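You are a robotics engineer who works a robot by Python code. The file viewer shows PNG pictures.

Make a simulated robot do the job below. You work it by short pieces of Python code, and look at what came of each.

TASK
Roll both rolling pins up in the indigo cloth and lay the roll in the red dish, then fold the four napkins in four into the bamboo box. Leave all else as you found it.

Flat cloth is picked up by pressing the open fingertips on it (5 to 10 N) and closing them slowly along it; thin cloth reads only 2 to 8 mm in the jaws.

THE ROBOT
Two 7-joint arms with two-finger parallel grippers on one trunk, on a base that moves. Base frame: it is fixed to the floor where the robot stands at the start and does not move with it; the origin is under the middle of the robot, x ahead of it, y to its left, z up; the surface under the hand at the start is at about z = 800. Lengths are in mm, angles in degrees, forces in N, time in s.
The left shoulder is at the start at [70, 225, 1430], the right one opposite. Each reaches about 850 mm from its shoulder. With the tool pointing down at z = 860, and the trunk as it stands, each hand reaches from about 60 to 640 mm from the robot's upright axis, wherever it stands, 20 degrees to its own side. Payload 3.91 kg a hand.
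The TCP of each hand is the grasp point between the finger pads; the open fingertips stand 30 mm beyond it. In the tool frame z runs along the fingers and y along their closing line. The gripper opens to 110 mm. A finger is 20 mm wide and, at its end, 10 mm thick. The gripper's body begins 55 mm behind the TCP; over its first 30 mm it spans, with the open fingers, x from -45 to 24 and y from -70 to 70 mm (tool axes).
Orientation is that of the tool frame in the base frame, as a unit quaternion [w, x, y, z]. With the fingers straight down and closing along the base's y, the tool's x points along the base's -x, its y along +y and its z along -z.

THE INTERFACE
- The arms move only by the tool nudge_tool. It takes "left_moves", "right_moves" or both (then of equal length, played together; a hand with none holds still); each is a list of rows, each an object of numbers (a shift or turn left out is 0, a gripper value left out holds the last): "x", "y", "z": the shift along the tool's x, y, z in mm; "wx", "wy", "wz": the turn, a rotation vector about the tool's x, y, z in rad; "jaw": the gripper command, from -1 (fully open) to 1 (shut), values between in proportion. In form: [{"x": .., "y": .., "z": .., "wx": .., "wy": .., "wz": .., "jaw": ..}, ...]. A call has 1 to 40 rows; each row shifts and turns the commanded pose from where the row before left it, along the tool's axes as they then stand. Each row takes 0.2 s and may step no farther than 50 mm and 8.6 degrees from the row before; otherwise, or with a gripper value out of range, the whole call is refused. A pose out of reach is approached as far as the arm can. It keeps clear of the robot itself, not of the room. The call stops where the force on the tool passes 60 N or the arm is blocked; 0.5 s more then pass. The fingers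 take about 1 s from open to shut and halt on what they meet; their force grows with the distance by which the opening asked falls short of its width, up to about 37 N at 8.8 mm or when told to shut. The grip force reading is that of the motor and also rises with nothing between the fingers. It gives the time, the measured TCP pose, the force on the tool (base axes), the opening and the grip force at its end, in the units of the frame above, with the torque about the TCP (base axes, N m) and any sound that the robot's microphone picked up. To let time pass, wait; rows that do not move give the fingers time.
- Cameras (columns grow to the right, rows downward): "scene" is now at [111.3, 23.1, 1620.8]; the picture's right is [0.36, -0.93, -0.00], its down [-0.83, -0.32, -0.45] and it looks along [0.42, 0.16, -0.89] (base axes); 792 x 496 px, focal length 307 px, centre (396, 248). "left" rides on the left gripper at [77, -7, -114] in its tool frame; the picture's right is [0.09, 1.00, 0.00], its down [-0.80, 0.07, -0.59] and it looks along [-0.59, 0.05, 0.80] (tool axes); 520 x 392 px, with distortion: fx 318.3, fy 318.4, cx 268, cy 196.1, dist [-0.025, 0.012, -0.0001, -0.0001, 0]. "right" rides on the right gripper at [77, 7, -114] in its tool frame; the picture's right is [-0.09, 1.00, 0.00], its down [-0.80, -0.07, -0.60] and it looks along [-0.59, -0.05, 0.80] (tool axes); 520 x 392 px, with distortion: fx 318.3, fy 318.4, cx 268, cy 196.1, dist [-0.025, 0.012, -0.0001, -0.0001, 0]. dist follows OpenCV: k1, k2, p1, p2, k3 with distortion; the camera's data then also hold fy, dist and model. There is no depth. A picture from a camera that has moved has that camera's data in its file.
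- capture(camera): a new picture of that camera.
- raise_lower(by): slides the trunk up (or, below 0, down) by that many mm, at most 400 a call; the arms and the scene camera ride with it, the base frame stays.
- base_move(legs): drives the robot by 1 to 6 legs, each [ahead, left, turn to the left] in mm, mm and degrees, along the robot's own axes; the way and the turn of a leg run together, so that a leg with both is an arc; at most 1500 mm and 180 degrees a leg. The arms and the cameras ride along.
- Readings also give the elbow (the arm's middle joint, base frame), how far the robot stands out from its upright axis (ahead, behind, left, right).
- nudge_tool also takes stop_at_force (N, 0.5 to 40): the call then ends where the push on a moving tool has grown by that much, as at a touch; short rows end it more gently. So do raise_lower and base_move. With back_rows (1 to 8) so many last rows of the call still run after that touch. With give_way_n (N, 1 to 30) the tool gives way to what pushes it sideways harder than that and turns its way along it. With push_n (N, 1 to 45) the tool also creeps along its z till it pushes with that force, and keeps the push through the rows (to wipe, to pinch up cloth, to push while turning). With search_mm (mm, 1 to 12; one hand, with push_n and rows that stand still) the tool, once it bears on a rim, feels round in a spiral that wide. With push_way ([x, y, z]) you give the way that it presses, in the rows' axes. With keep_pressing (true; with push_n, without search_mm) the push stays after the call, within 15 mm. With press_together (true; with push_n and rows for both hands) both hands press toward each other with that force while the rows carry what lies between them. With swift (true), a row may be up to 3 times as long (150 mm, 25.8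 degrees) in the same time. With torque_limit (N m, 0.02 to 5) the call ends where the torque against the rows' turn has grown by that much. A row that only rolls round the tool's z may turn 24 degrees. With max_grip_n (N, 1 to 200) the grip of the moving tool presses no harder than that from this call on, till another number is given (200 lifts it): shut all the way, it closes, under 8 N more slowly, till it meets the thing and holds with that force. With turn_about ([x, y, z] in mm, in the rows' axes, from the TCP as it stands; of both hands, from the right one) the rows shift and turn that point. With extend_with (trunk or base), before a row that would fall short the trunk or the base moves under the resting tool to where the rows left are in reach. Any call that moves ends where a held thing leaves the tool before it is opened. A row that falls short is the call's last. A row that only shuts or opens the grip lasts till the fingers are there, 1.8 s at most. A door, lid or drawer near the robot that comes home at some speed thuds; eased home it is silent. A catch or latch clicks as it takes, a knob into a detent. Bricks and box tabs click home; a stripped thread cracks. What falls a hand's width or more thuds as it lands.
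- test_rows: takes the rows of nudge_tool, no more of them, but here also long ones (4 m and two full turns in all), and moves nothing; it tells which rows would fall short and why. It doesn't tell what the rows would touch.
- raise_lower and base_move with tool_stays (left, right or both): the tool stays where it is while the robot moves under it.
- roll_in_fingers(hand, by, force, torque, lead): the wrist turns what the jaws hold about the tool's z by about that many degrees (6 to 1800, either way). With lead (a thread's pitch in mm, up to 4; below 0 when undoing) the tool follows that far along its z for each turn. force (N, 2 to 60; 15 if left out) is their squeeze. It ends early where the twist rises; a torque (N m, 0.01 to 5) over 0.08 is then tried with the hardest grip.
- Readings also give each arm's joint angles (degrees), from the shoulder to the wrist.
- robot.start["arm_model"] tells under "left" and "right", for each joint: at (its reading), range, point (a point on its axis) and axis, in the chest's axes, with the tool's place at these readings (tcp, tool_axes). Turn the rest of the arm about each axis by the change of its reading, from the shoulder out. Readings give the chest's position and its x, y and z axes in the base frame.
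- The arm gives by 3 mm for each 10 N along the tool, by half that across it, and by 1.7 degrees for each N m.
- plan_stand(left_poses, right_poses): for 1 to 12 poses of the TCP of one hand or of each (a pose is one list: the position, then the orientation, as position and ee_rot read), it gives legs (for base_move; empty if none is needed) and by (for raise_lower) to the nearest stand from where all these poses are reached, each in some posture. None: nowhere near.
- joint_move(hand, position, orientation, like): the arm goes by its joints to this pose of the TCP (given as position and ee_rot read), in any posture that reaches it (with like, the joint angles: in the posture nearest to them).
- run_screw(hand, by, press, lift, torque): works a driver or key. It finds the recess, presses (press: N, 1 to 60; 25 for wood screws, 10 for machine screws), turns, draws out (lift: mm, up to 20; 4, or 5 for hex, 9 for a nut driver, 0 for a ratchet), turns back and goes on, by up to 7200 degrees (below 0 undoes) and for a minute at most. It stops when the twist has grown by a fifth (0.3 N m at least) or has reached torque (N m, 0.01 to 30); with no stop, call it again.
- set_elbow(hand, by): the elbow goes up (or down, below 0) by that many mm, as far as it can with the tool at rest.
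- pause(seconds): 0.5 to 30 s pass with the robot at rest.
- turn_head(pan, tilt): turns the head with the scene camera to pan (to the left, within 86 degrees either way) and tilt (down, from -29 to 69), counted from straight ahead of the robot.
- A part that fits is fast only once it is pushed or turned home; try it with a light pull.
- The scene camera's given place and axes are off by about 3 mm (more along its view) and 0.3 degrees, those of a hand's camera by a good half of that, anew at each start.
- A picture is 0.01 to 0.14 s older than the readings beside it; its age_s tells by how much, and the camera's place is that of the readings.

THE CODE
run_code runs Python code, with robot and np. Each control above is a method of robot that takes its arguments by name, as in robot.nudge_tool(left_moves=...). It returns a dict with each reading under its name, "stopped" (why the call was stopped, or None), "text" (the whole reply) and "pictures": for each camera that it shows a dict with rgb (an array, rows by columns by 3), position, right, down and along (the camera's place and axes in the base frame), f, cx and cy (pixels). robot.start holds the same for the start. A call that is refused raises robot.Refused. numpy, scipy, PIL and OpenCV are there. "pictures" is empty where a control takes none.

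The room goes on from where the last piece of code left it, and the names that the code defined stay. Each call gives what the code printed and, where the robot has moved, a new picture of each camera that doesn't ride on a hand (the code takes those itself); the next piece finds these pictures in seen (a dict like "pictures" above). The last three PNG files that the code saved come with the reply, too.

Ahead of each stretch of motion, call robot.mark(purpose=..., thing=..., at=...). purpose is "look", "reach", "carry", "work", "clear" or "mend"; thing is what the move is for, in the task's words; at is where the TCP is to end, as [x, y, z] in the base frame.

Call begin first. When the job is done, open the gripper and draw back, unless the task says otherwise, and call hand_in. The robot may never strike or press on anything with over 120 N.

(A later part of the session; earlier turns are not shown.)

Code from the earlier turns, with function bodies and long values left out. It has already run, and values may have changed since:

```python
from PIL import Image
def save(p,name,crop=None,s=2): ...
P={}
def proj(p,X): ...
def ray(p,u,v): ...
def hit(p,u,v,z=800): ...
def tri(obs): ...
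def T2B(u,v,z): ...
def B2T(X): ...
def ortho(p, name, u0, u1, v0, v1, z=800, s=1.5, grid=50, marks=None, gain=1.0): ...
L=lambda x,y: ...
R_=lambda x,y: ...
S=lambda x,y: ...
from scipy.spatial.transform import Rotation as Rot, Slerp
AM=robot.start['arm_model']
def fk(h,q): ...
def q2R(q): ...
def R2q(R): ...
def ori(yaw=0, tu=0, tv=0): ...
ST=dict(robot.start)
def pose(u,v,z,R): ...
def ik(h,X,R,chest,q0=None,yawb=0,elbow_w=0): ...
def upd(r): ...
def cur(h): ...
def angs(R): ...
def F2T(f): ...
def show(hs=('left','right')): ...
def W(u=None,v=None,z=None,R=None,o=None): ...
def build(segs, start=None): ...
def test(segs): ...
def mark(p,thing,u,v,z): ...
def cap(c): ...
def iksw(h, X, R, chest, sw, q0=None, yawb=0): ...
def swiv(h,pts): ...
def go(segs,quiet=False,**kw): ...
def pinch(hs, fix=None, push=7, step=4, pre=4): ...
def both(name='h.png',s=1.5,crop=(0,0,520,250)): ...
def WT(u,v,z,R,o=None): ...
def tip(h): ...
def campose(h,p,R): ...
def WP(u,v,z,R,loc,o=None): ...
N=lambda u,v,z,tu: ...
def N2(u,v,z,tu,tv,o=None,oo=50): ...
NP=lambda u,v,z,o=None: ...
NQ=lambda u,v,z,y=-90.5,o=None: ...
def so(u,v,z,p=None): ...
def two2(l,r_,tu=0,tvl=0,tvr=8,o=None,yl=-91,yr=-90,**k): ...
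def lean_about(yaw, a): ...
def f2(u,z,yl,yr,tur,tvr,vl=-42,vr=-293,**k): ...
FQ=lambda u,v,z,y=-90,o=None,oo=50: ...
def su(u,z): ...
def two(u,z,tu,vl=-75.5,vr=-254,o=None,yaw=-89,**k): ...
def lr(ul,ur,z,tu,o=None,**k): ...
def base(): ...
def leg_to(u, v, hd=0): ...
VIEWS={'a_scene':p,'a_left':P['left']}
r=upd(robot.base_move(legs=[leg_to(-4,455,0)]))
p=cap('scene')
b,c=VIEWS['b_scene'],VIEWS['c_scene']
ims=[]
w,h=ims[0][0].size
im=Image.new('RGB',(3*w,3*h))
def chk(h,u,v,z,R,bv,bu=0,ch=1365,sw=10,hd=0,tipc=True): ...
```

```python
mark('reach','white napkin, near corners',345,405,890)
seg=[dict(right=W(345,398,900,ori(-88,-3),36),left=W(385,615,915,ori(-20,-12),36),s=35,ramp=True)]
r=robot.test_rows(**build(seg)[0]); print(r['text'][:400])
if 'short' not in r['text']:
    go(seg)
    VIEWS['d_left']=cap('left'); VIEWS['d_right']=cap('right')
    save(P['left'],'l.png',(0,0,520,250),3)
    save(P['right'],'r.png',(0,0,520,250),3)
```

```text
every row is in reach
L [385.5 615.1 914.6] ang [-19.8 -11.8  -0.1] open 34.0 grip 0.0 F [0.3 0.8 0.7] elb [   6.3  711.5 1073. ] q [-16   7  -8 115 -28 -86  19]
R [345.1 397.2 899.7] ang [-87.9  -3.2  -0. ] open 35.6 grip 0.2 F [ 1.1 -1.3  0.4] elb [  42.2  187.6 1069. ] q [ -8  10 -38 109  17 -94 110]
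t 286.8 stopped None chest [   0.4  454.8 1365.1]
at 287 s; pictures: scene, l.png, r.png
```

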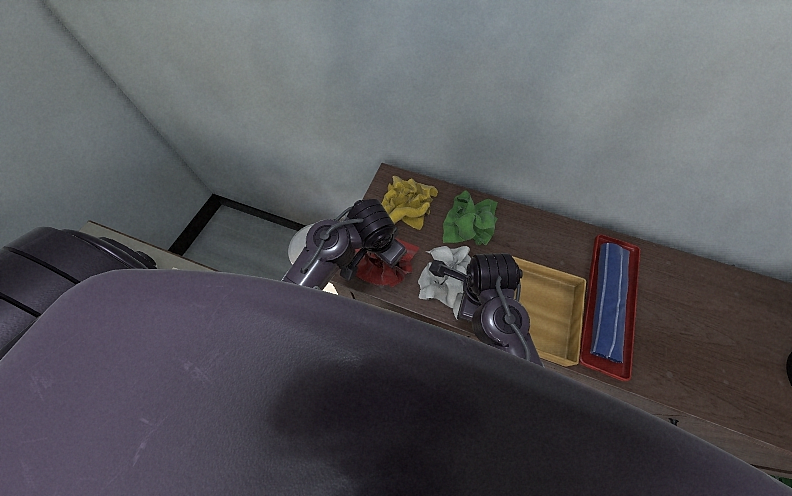

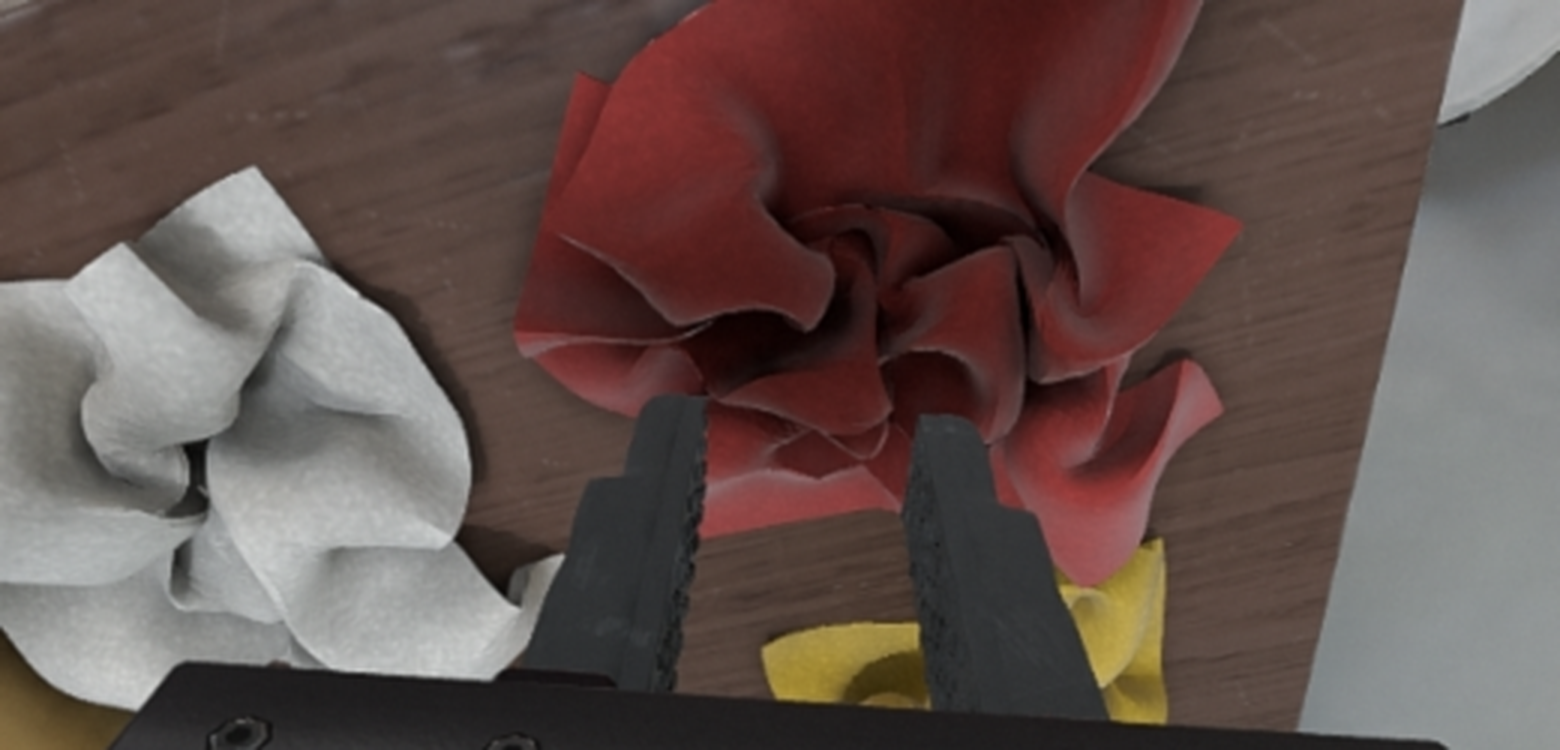

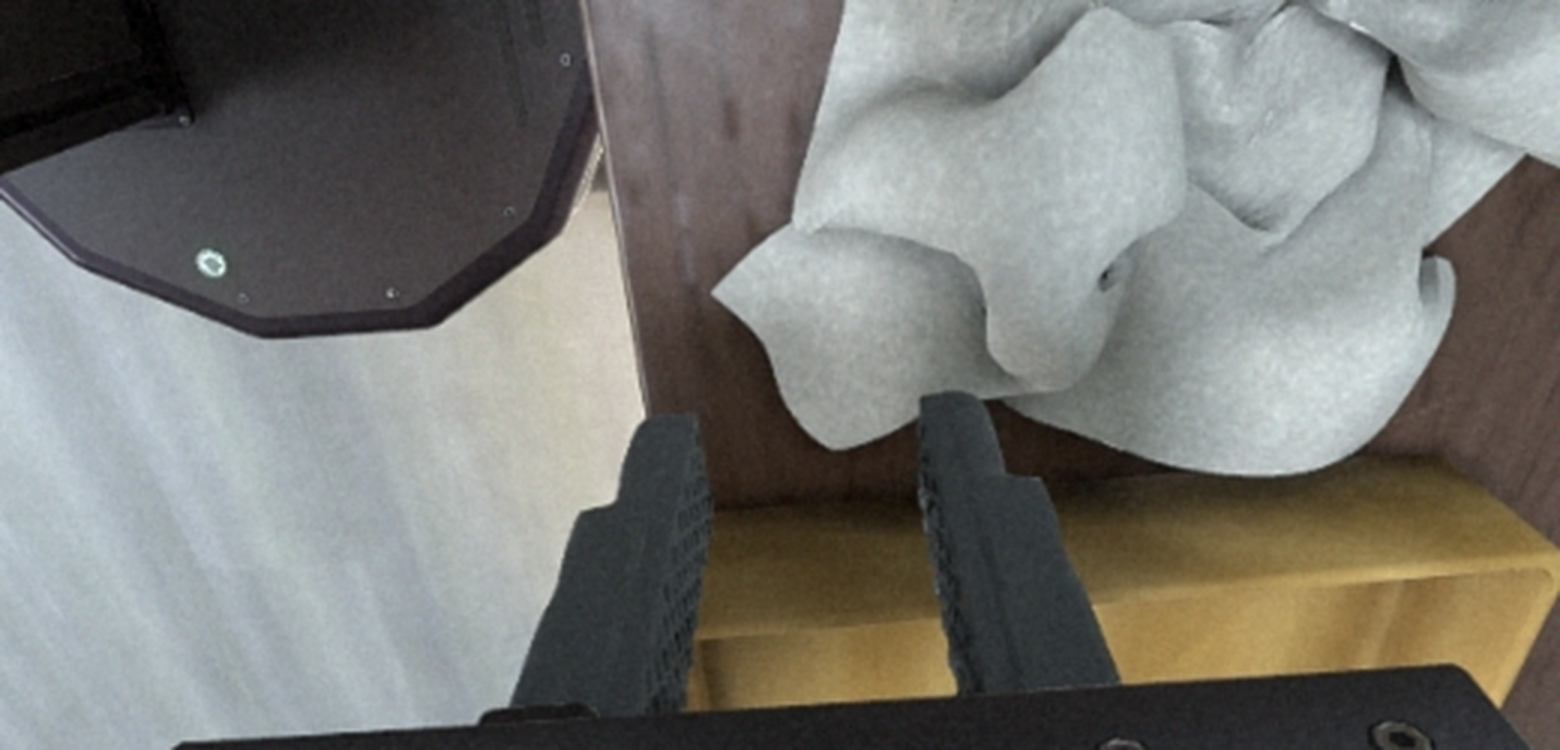

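```python
def sp(p,u,v,z=815): return (p,*proj(p,T2B(u,v,z)))
def trT(obs):
    X,res=tri(obs); return np.round(B2T(X),1),res
c=VIEWS['c_scene'];dl=VIEWS['d_left'];dr=VIEWS['d_right'];bl=VIEWS['b_left'];bs=VIEWS['b_scene']
print('R corner',trT([(dr,237.3,97.7),sp(c,328,407),sp(bs,327,403)]))
print('R edge pt',trT([(dr,278,149.7),sp(c,358,372),sp(bs,358,374)]))
print('R other',trT([(dr,264.5,74),sp(c,352,422)]))
print('L corner',trT([(dl,85,55.7),sp(c,346,509),sp(bs,346,506)]))
print('L edge',trT([(dl,40.5,80.5),sp(c,354,492)]))
a=ortho(dr,None,310,450,350,540,808,4,25); b=ortho(dl,None,310,450,430,560,808,4,25)
im=Image.new('RGB',(a.width+b.width,a.height));im.paste(b,(0,0));im.paste(a,(b.width,0));im.save('o.png')
```

```text
R corner (array([330.3, 404.8, 806.4]), [array([-0.8, -1.6]), array([0.5, 0.3]), array([-0. , -0.3])])
R edge pt (array([354.9, 372.9, 824.3]), [array([-0.2, -0.3]), array([0.2, 0. ]), array([-0., -0.])])
R other (array([348.9, 422.7, 824.8]), [array([-0.1, -0.1]), array([ 0., -0.])])
L corner (array([349.6, 509.5, 803.2]), [array([0.2, 0.6]), array([-0. ,  0.1]), array([0. , 0.1])])
L edge (array([347.9, 491.7, 830.2]), [array([1. , 1.9]), array([-0.1,  0.4])])
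at 287 s; pictures: o.png
```

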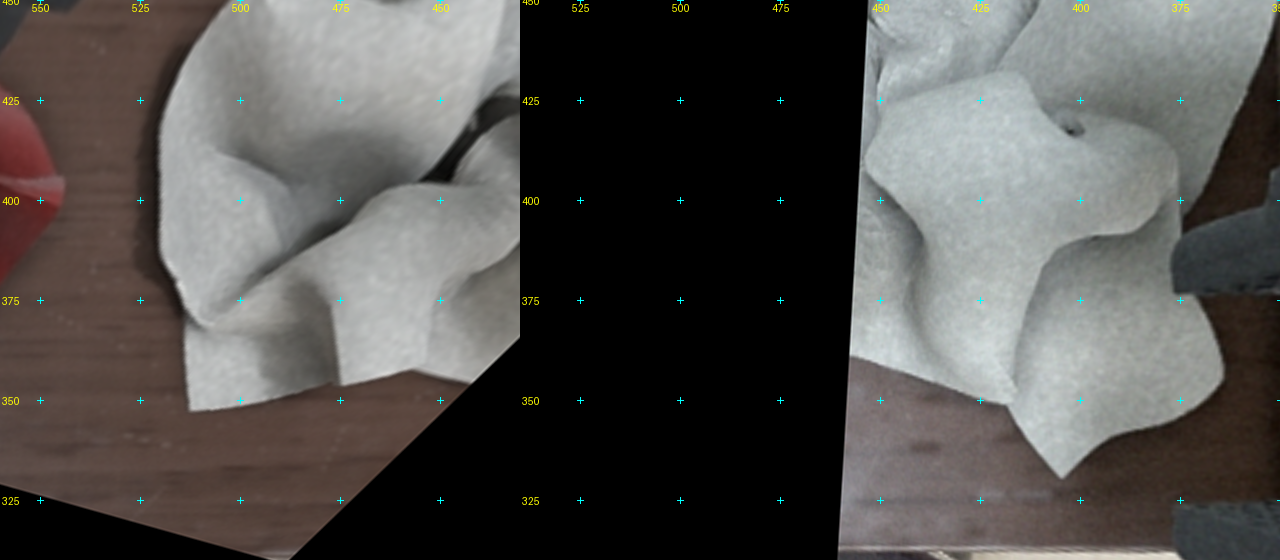

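```python
mark('reach','white napkin, right near corner',353,401,831)
seg=[dict(right=W(353,401.5,865,ori(-100,0),33),s=18),dict(right=W(353.5,401.5,833.5,ori(-100,0),33),s=11)]
go(seg)
cap('right'); save(P['right'],'r0.png',(100,0,440,230),3)
pinch(['right'])
cap('right'); save(P['right'],'r.png',(100,0,440,230),3)
```

```text
R [353.7 401.9 833.6] ang [-100.2    0.3   -0.1] open 32.3 grip 0.0 F [ 1.1 -0.1  0. ] elb [  46.1  223.5 1066. ] q [ -7   3 -34  94  20 -87 114]
t 288.2 stopped None chest [   0.5  455.1 1365.2]
[]
R [355.2 402.2 831.8] ang [-100.    -0.1    0.2] open 0.0 grip 28.3 F [-0.6 -0.1  8.2] elb [  48.1  223.1 1065. ] q [ -7   3 -35  94  21 -86 114]
t 292.7 stopped None chest [  -0.4  455.1 1365.2]
at 293 s; pictures: scene, r0.png, r.png
```

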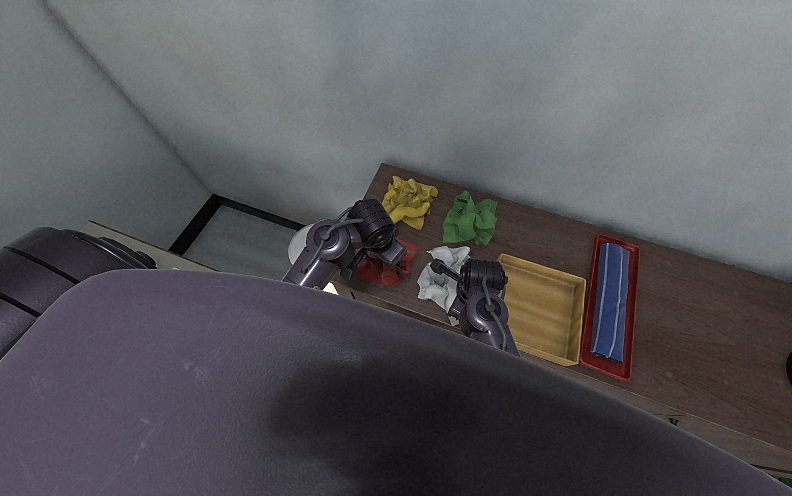

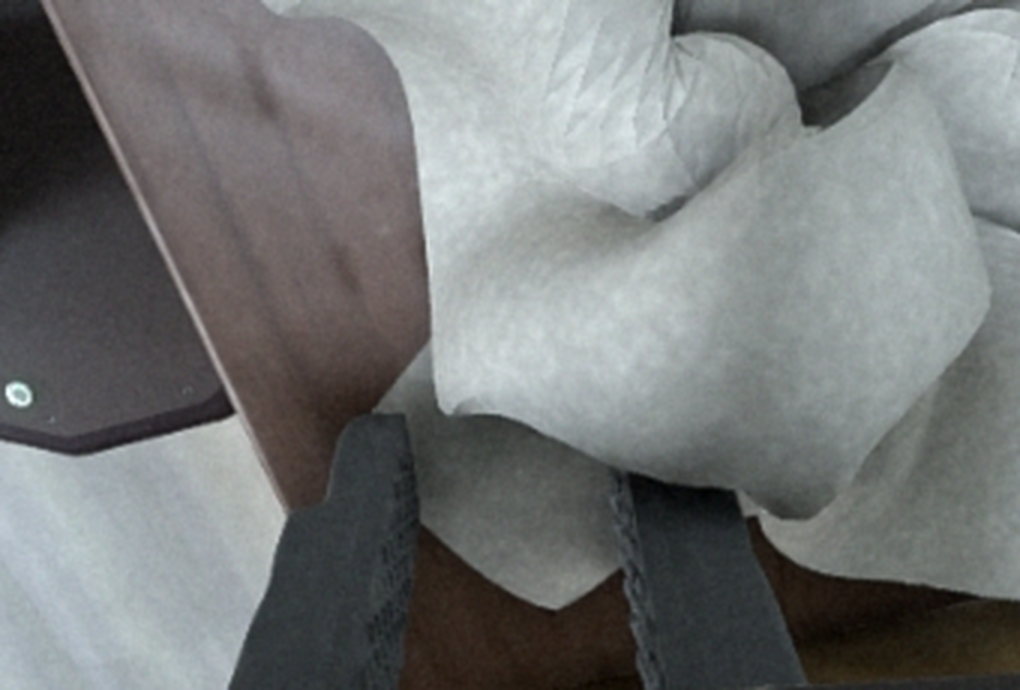

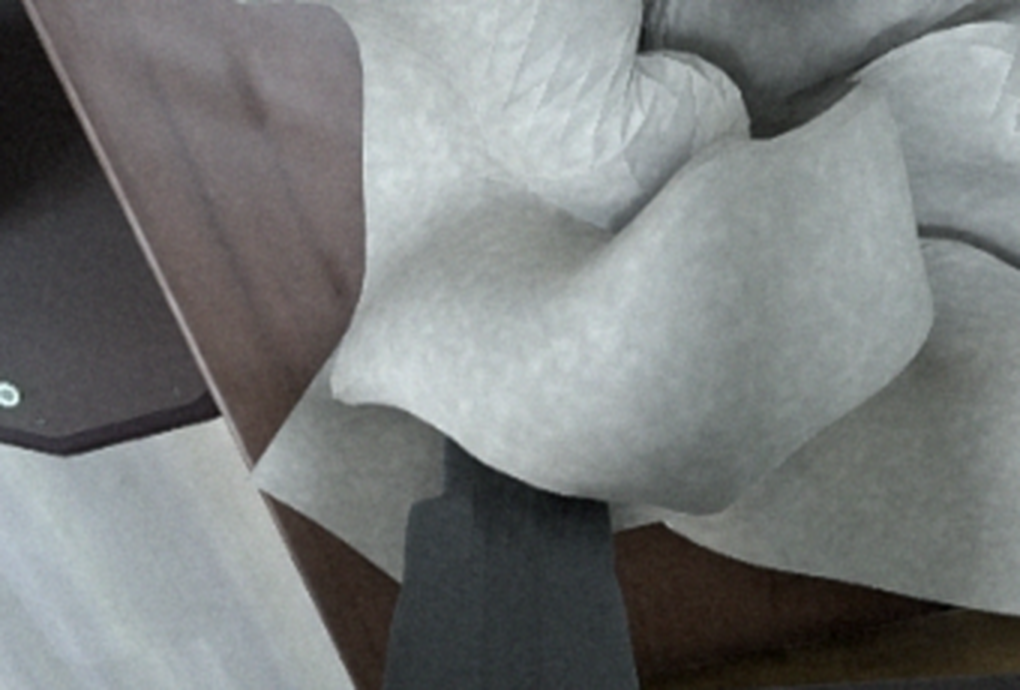

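```python
p=P['right']
print('tip',B2T(hit(p,100+254/3,473/3,801)),'edge',[np.round(B2T(hit(p,100+x/3,y/3,800)),1) for x,y in((30,5),(200,365),(358,688))])
def fin(u,v,z,R,o,side=1,**k):
    # waypoint for the end of the pad face of the finger on tool +y (side=1) or -y
    return WP(u,v,z,R,[0,side*o/2,30.],o)
for lean in(45,38,30):
    R=ori(-92,-lean)
    seg=[dict(right=W(328,403,833,ori(-100,0),0),s=10),dict(right=fin(318,404,825,ori(-96,-12),14),n=2),dict(right=fin(302,406,820,R,32),s=20),dict(right=fin(312.5,406,804,R,32),n=2)]
    r=robot.test_rows(**build(seg)[0]); print(lean,r['text'][:300])
```

```text
tip [312.5 408.9 801. ] edge [array([312.4, 481.3, 800. ]), array([311.8, 429.3, 800. ]), array([312., 356., 800.])]
45 every row is in reach
38 every row is in reach
30 every row is in reach
at 293 s; pictures: scene
```

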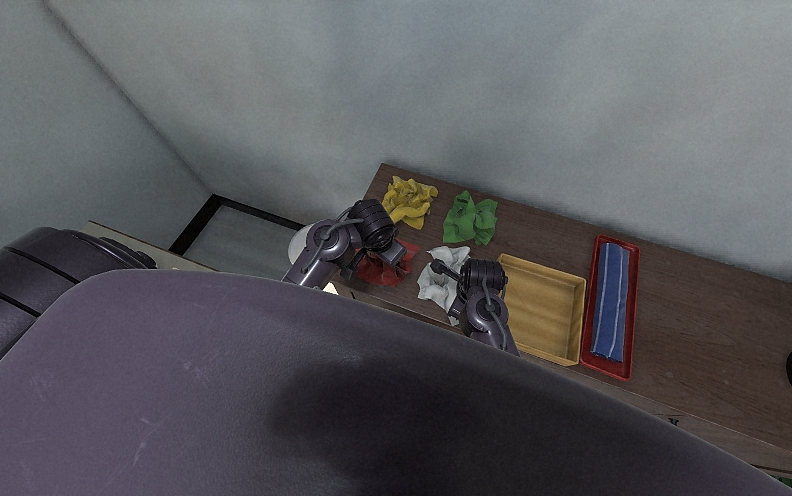

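```python
mark('mend','white napkin, right near corner',290,406,820)
go([dict(right=W(329,403,None,None,0),s=7)],push_n=5,quiet=True)
cap('right'); save(P['right'],'r0.png',(100,0,440,230),2.5)
R=ori(-92,-45)
seg=[dict(right=W(326,403,848,ori(-99,-3),14),n=1),dict(right=fin(310,405,828,ori(-96,-22),32),n=3,ramp=True),dict(right=fin(298,406,820,R,32),s=20)]
go(seg)
cap('right'); save(P['right'],'r.png',(100,0,440,230),3)
```

```text
R [263.9 406.3 828. ] ang [-92.2 -44.6  -0.2] open 31.7 grip 0.0 F [ 0.2  0.6 -1.1] elb [  72.7  120.7 1086. ] q [  2  25 -94  95  74 -43 120]
t 295.8 stopped None chest [  -0.8  454.7 1365.7]
at 296 s; pictures: scene, r0.png, r.png
```

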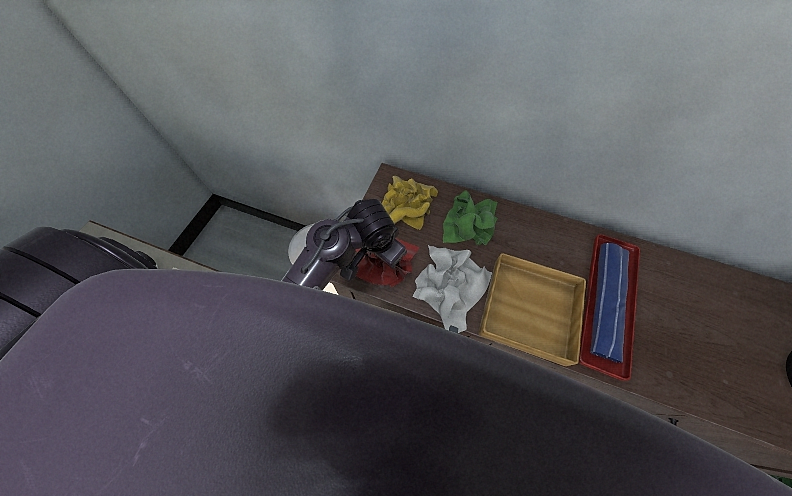

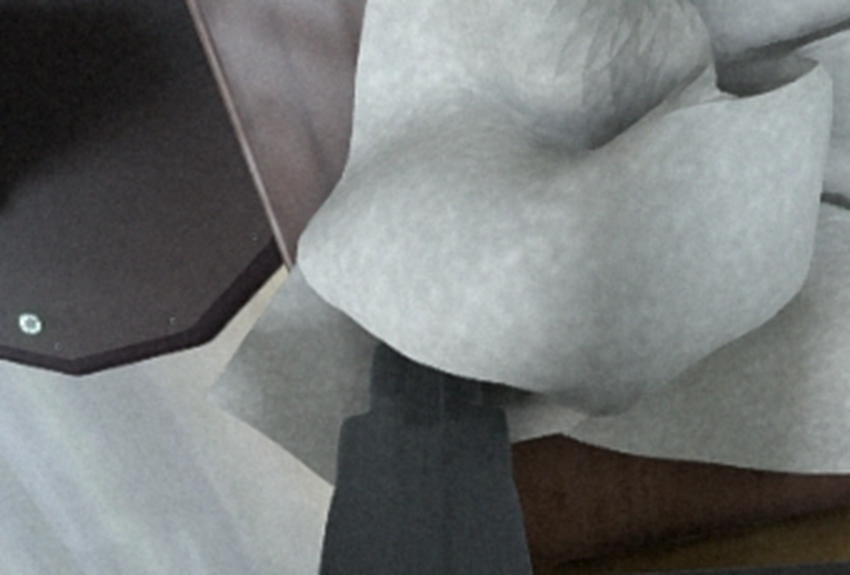

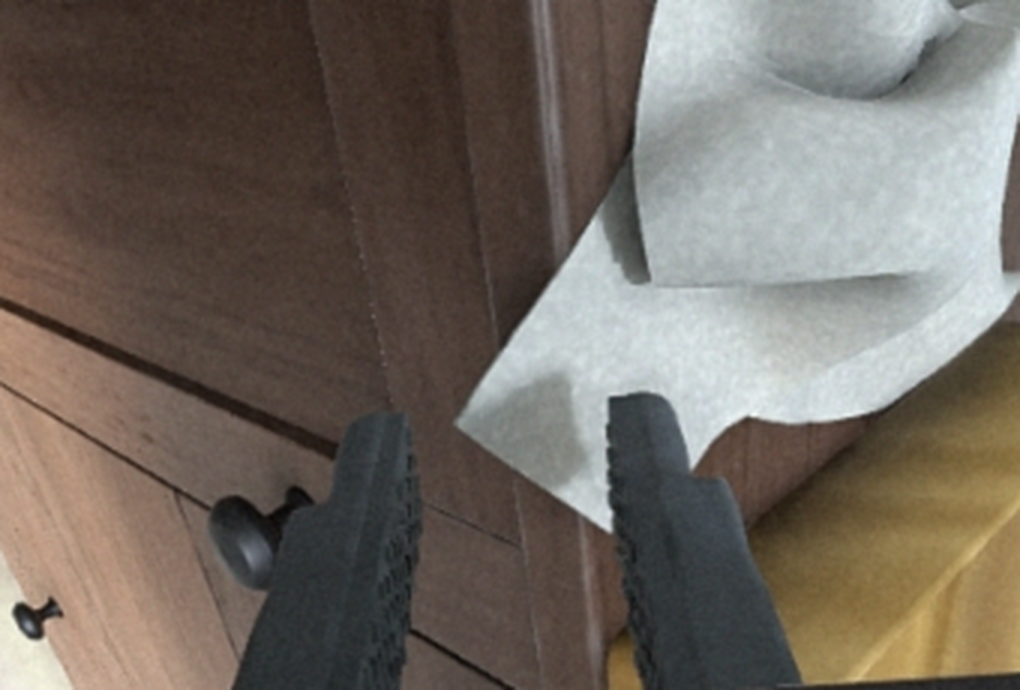

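```python
p=P['right']
for z in(801,796,790): print('tip',B2T(hit(p,100+457/3,424/3,z)))
R=ori(-92,-45)
mark('mend','white napkin, right near corner',290,407,824)
seg=[dict(right=fin(312,407,804.5,R,32),n=2),dict(right=W(o=24),n=1),dict(right=fin(312,407,804.5,R,24),n=1),dict(right=fin(312,407,804.5,R,16),n=1)]
seg=[dict(right=fin(312,407,804.5,R,32),n=2)]+[dict(right=fin(312,407,804.5,R,o),n=1) for o in(24,16,8,0)]+[dict(right=W(o=0),n=2)]
go(seg)
cap('right'); save(P['right'],'r.png',(100,0,440,230),3)
```

```text
tip [280.3 411.9 801. ]
tip [284.2 408.8 796. ]
tip [288.9 405.1 790. ]
R [291.1 406.6 826.3] ang [-92.3 -45.3   0.4] open 2.0 grip 19.5 F [-2.3  0.2  2. ] elb [  82.2  123.2 1085. ] q [  3  24 -91  94  70 -44 121]
t 297.4 stopped None chest [  -0.4  454.5 1365.6]
at 297 s; pictures: scene, r.png
```

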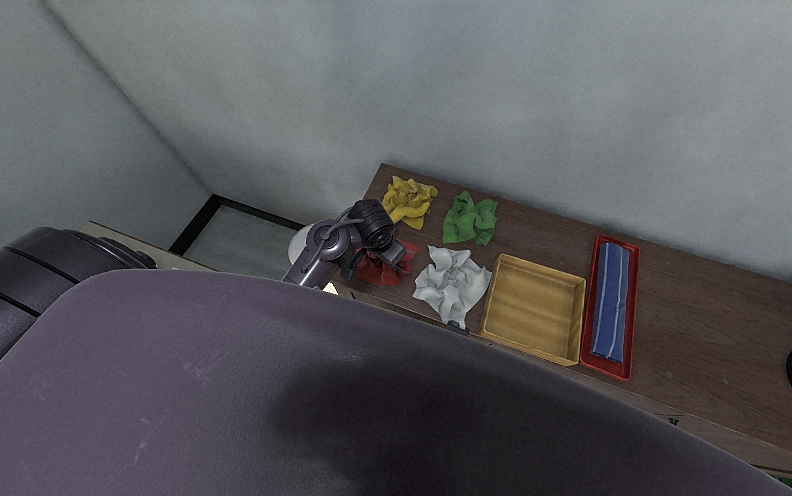

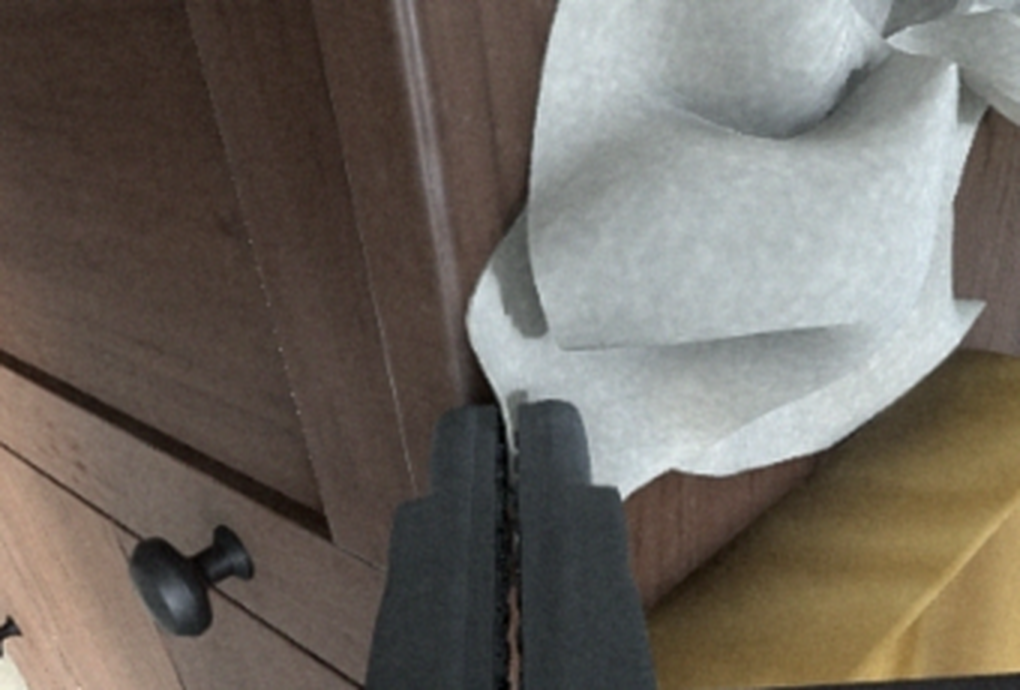

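```python
mark('work','white napkin, spread it',345,300,965)
seg=[dict(right=WT(318,404,835,ori(-92,-40)),n=2),dict(right=WT(345,365,905,ori(-85,-25,-8)),s=30),dict(right=WT(355,318,945,ori(-80,-20,-15)),s=25)]
r=robot.test_rows(**build(seg)[0]); print(r['text'][:300])
if 'short' not in r['text']:
    go(seg)
    cap('left'); save(P['left'],'l.png',(0,0,520,250),3)
    p=cap('scene'); save(p,'s.png',(340,200,600,380),5)
```

```text
every row is in reach
R [345.1 310.7 969.5] ang [-80.  -20.3 -15.8] open 1.7 grip 20.0 F [-0.6 -0.1 -1. ] elb [   0.5  162.1 1080. ] q [-17  13   2 127 -84 -64 173]
t 300.7 stopped None chest [  -0.1  454.6 1365.3]
at 301 s; pictures: scene, l.png, s.png
```

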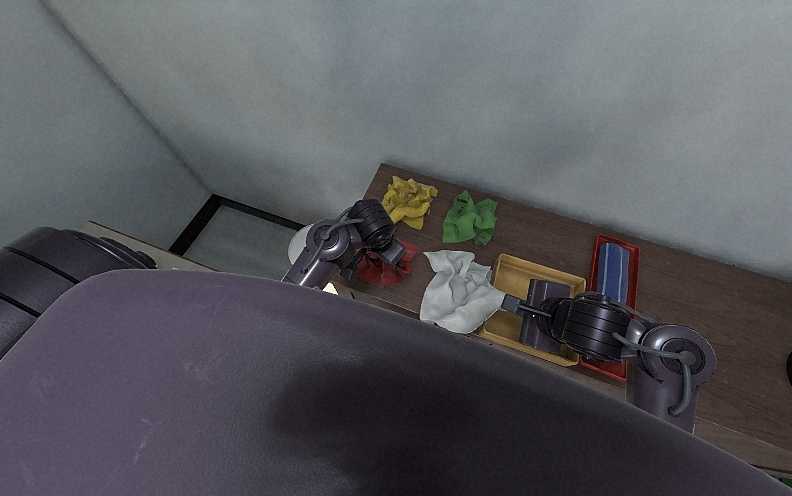

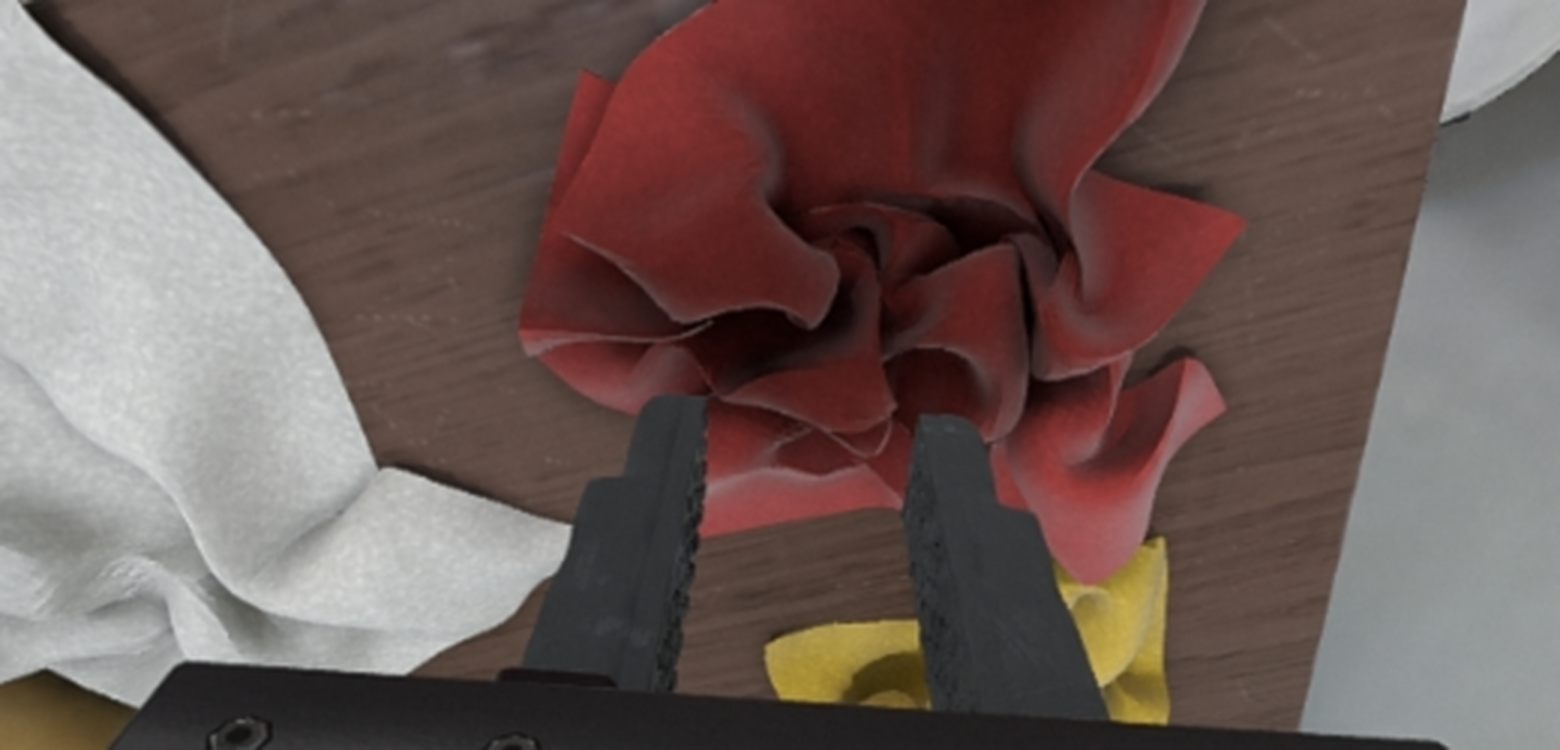

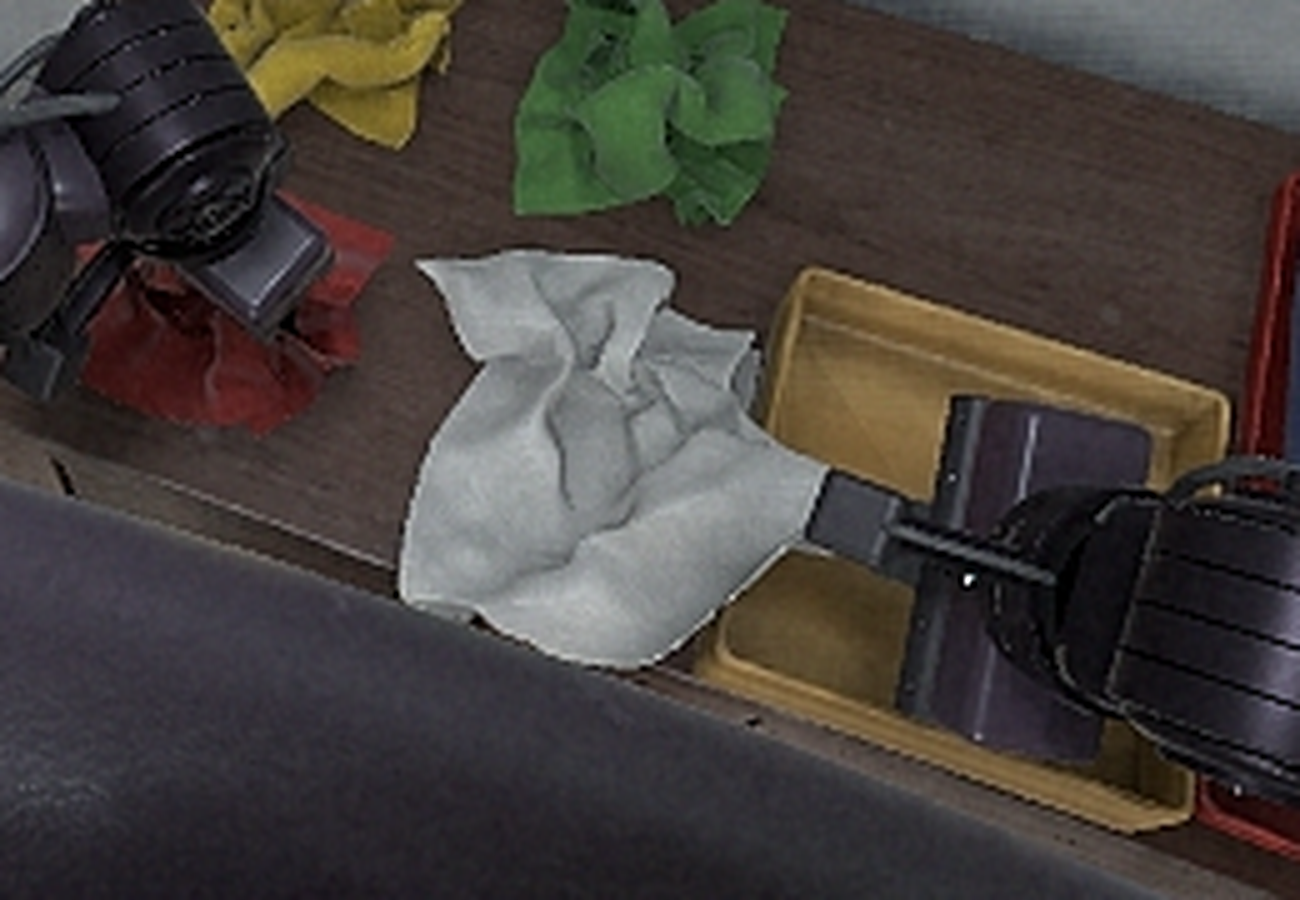

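```python
p=P['scene']
for px in((420,319),(434,324),(465,333),(424,252.5)): print([np.round(B2T(hit(p,*px,z))) for z in(801,825)])
mark('reach','white napkin, left near corner',275,510,825)
for yaw,lean in((60,-35),(45,-35)):
    seg=[dict(left=WT(330,580,890,ori(10,-22),34),s=30),dict(left=WT(275,525,855,ori(yaw,lean),34),s=25)]
    r=robot.test_rows(**build(seg)[0]); print(r['text'][:400])
    if 'short' not in r['text']:
        go(seg); break
cap('left'); save(P['left'],'l.png',(0,0,520,250),3)
```

```text
[array([300., 487., 801.]), array([294., 487., 825.])]
[array([300., 451., 801.]), array([294., 452., 825.])]
[array([307., 374., 801.]), array([300., 378., 825.])]
[array([476., 536., 801.]), array([464., 534., 825.])]
every row is in reach
L [257.9 525.1 879.9] ang [ 59.7 -35.    0.2] open 34.0 grip 0.0 F [ 2.5 -1.8  1.3] elb [  64.7  819.4 1099. ] q [ -1  32 -88 113  76 -54  74]
t 303.7 stopped None chest [  -0.1  454.2 1365. ]
at 304 s; pictures: scene, l.png
```

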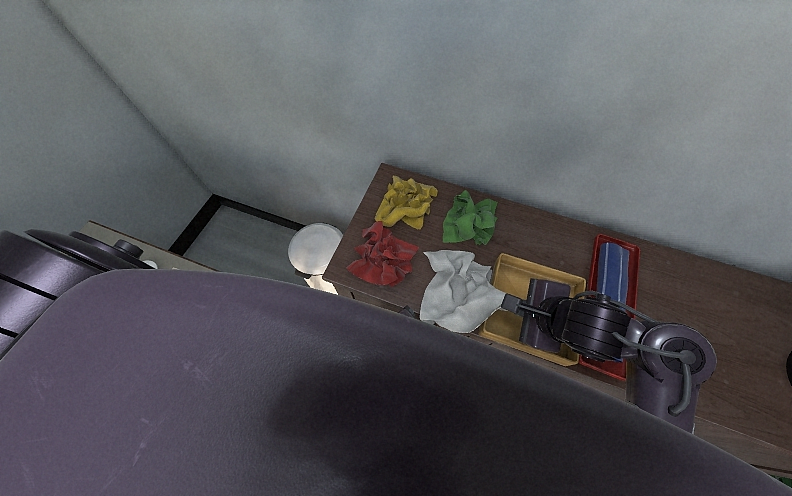

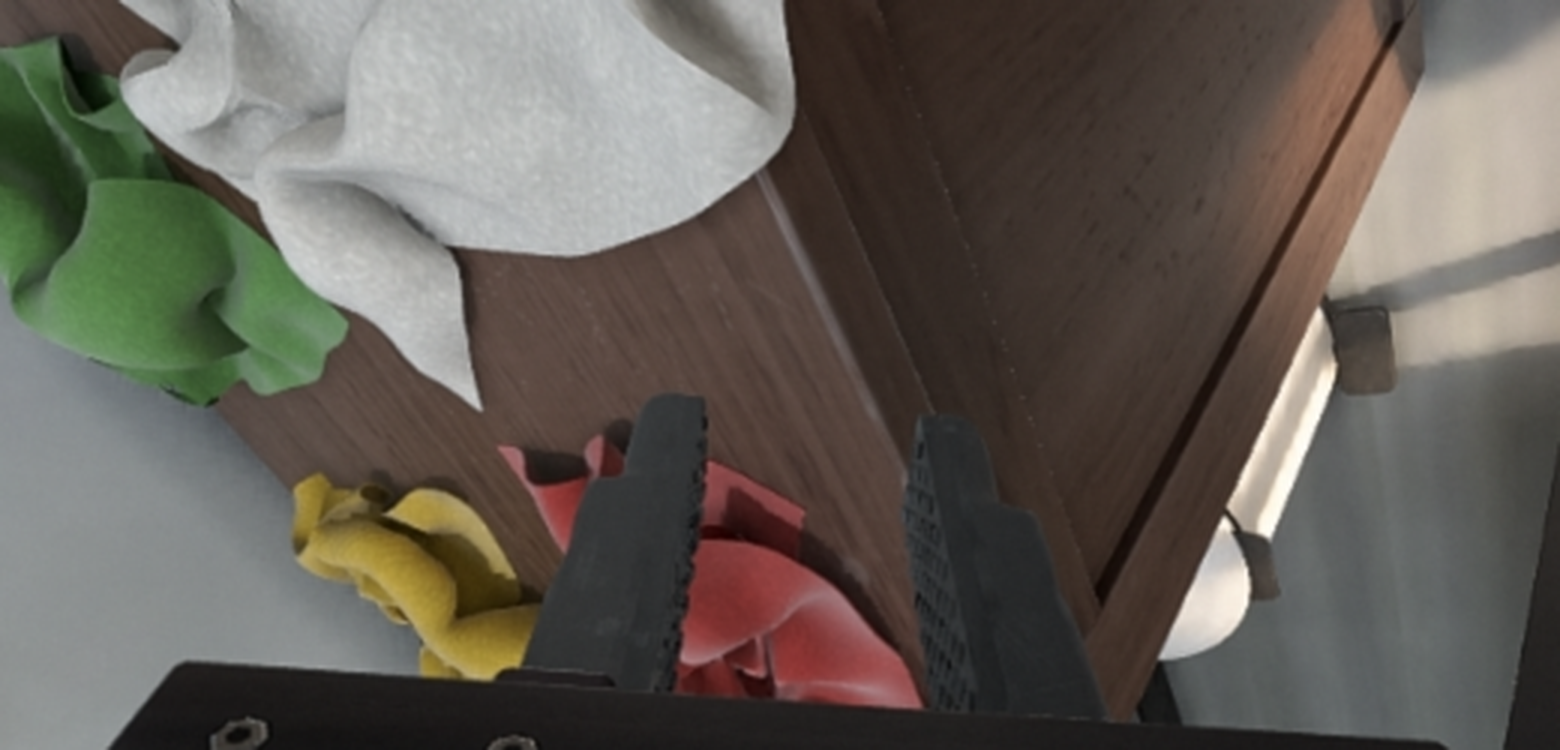

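```python
l=P['left'];s=cap('scene');VIEWS['e_left']=l;VIEWS['e_scene']=s
print(B2T(l['position']))
print(trT([(l,793/3,115/3),(s,420,319)]))
print(trT([(l,482/3,410/3),(s,423.3,252.3)]))
for px in((793,115),(783,0),(640,0),(765,170)): print(px,[np.round(B2T(hit(l,px[0]/3,px[1]/3,z))) for z in(830,815,800,780)])
save(l,'l.png',(130,0,330,110),7)
save(s,'s.png',(405,290,495,345),14)
cap('right'); save(P['right'],'r.png',None,2)
```

```text
[166.1 454.8 954.2]
(array([302. , 487.2, 791.3]), [array([0.1, 0.1]), array([ 0., -0.])])
(array([476.2, 539.1, 799. ]), [array([-0.5, -0.5]), array([-0.2, -0. ])])
(793, 115) [array([270., 479., 830.]), array([282., 482., 815.]), array([295., 485., 800.]), array([311., 489., 780.])]
(783, 0) [array([263., 465., 830.]), array([275., 466., 815.]), array([286., 467., 800.]), array([302., 469., 780.])]
(640, 0) [array([288., 456., 830.]), array([303., 456., 815.]), array([318., 457., 800.]), array([337., 457., 780.])]
(765, 170) [array([280., 486., 830.]), array([294., 490., 815.]), array([307., 493., 800.]), array([326., 498., 780.])]
at 304 s; pictures: l.png, s.png, r.png
```

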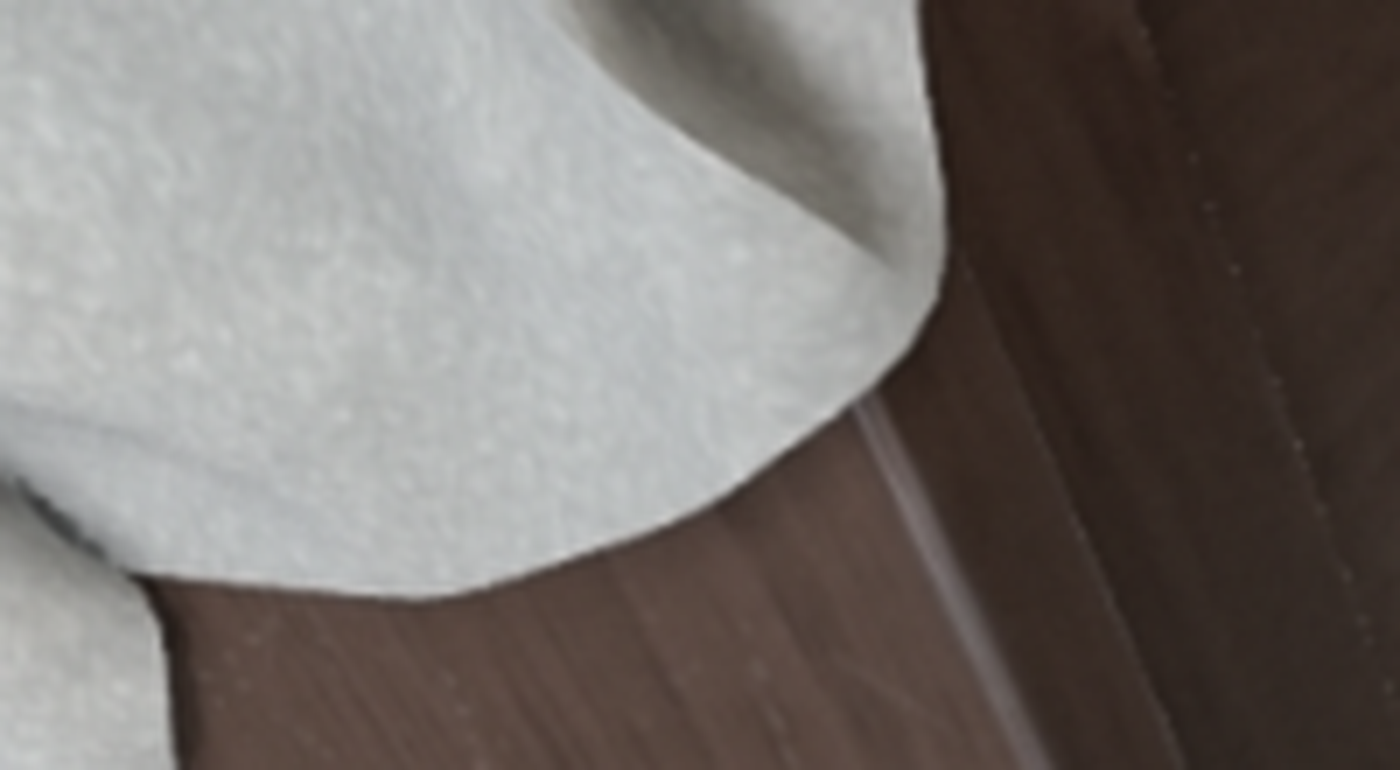

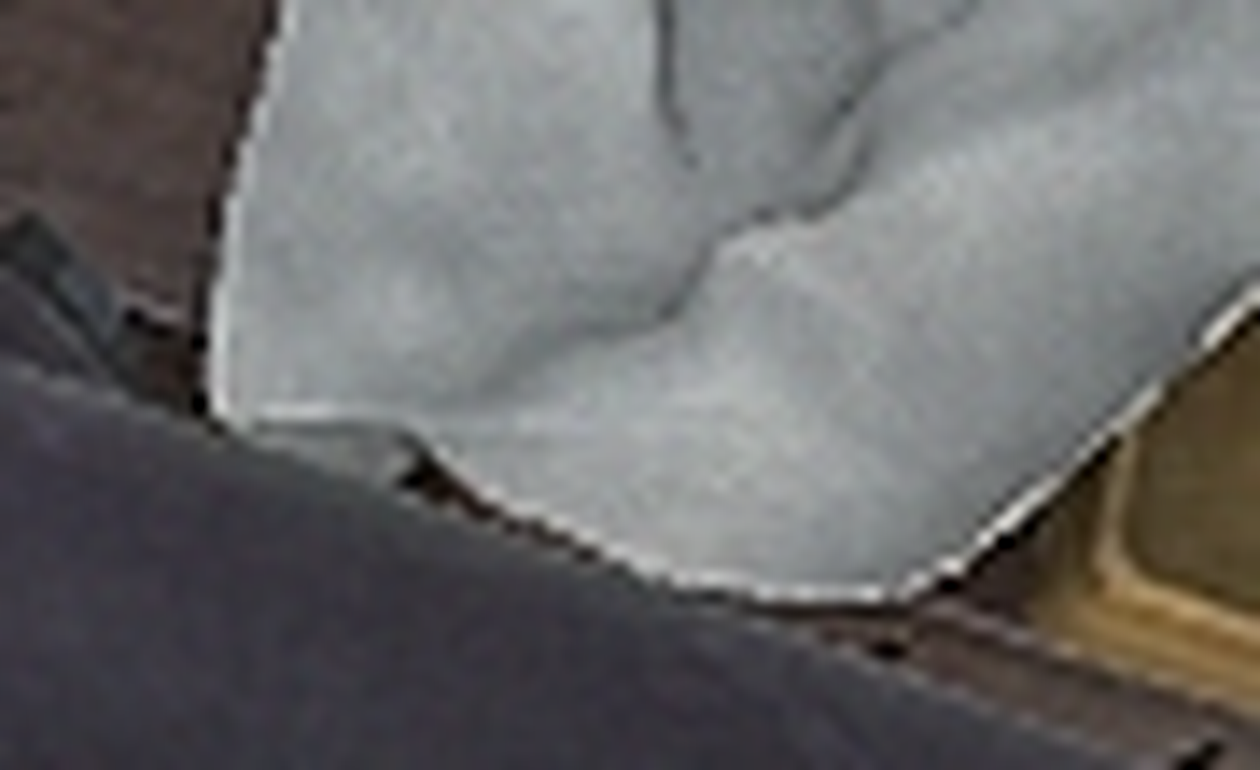

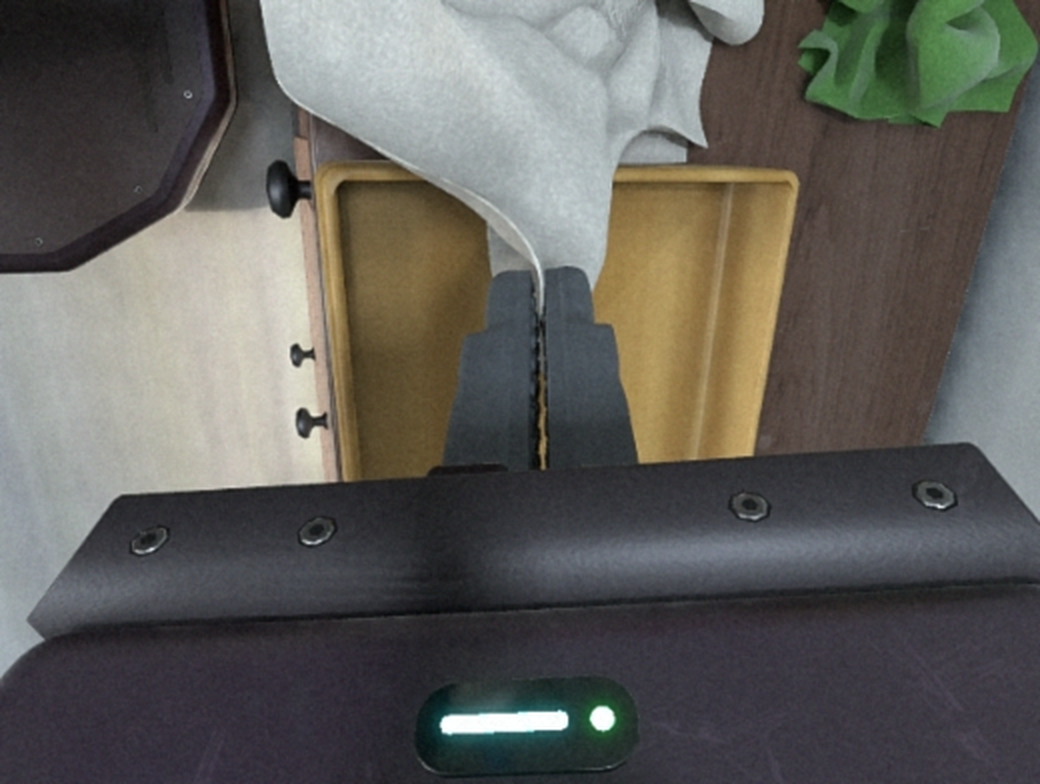

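```python
seg=[dict(left=WT(262,478,835,ori(62,-35),34),s=18)]
r=robot.test_rows(**build(seg)[0]); print(r['text'][:400])
if 'short' not in r['text']:
    go(seg)
    cap('left'); save(P['left'],'l.png',(0,0,520,250),3); VIEWS['f_left']=P['left']
```

```text
every row is in reach
L [244.8 478.5 859.2] ang [ 62.  -34.8   0.1] open 34.0 grip 0.0 F [ 1.5 -0.8 -0.3] elb [  11.7  762.3 1082. ] q [-12  20 -78 105  73 -46  70]
t 304.9 stopped None chest [  -0.6  453.9 1365.3]
at 305 s; pictures: scene, l.png
```

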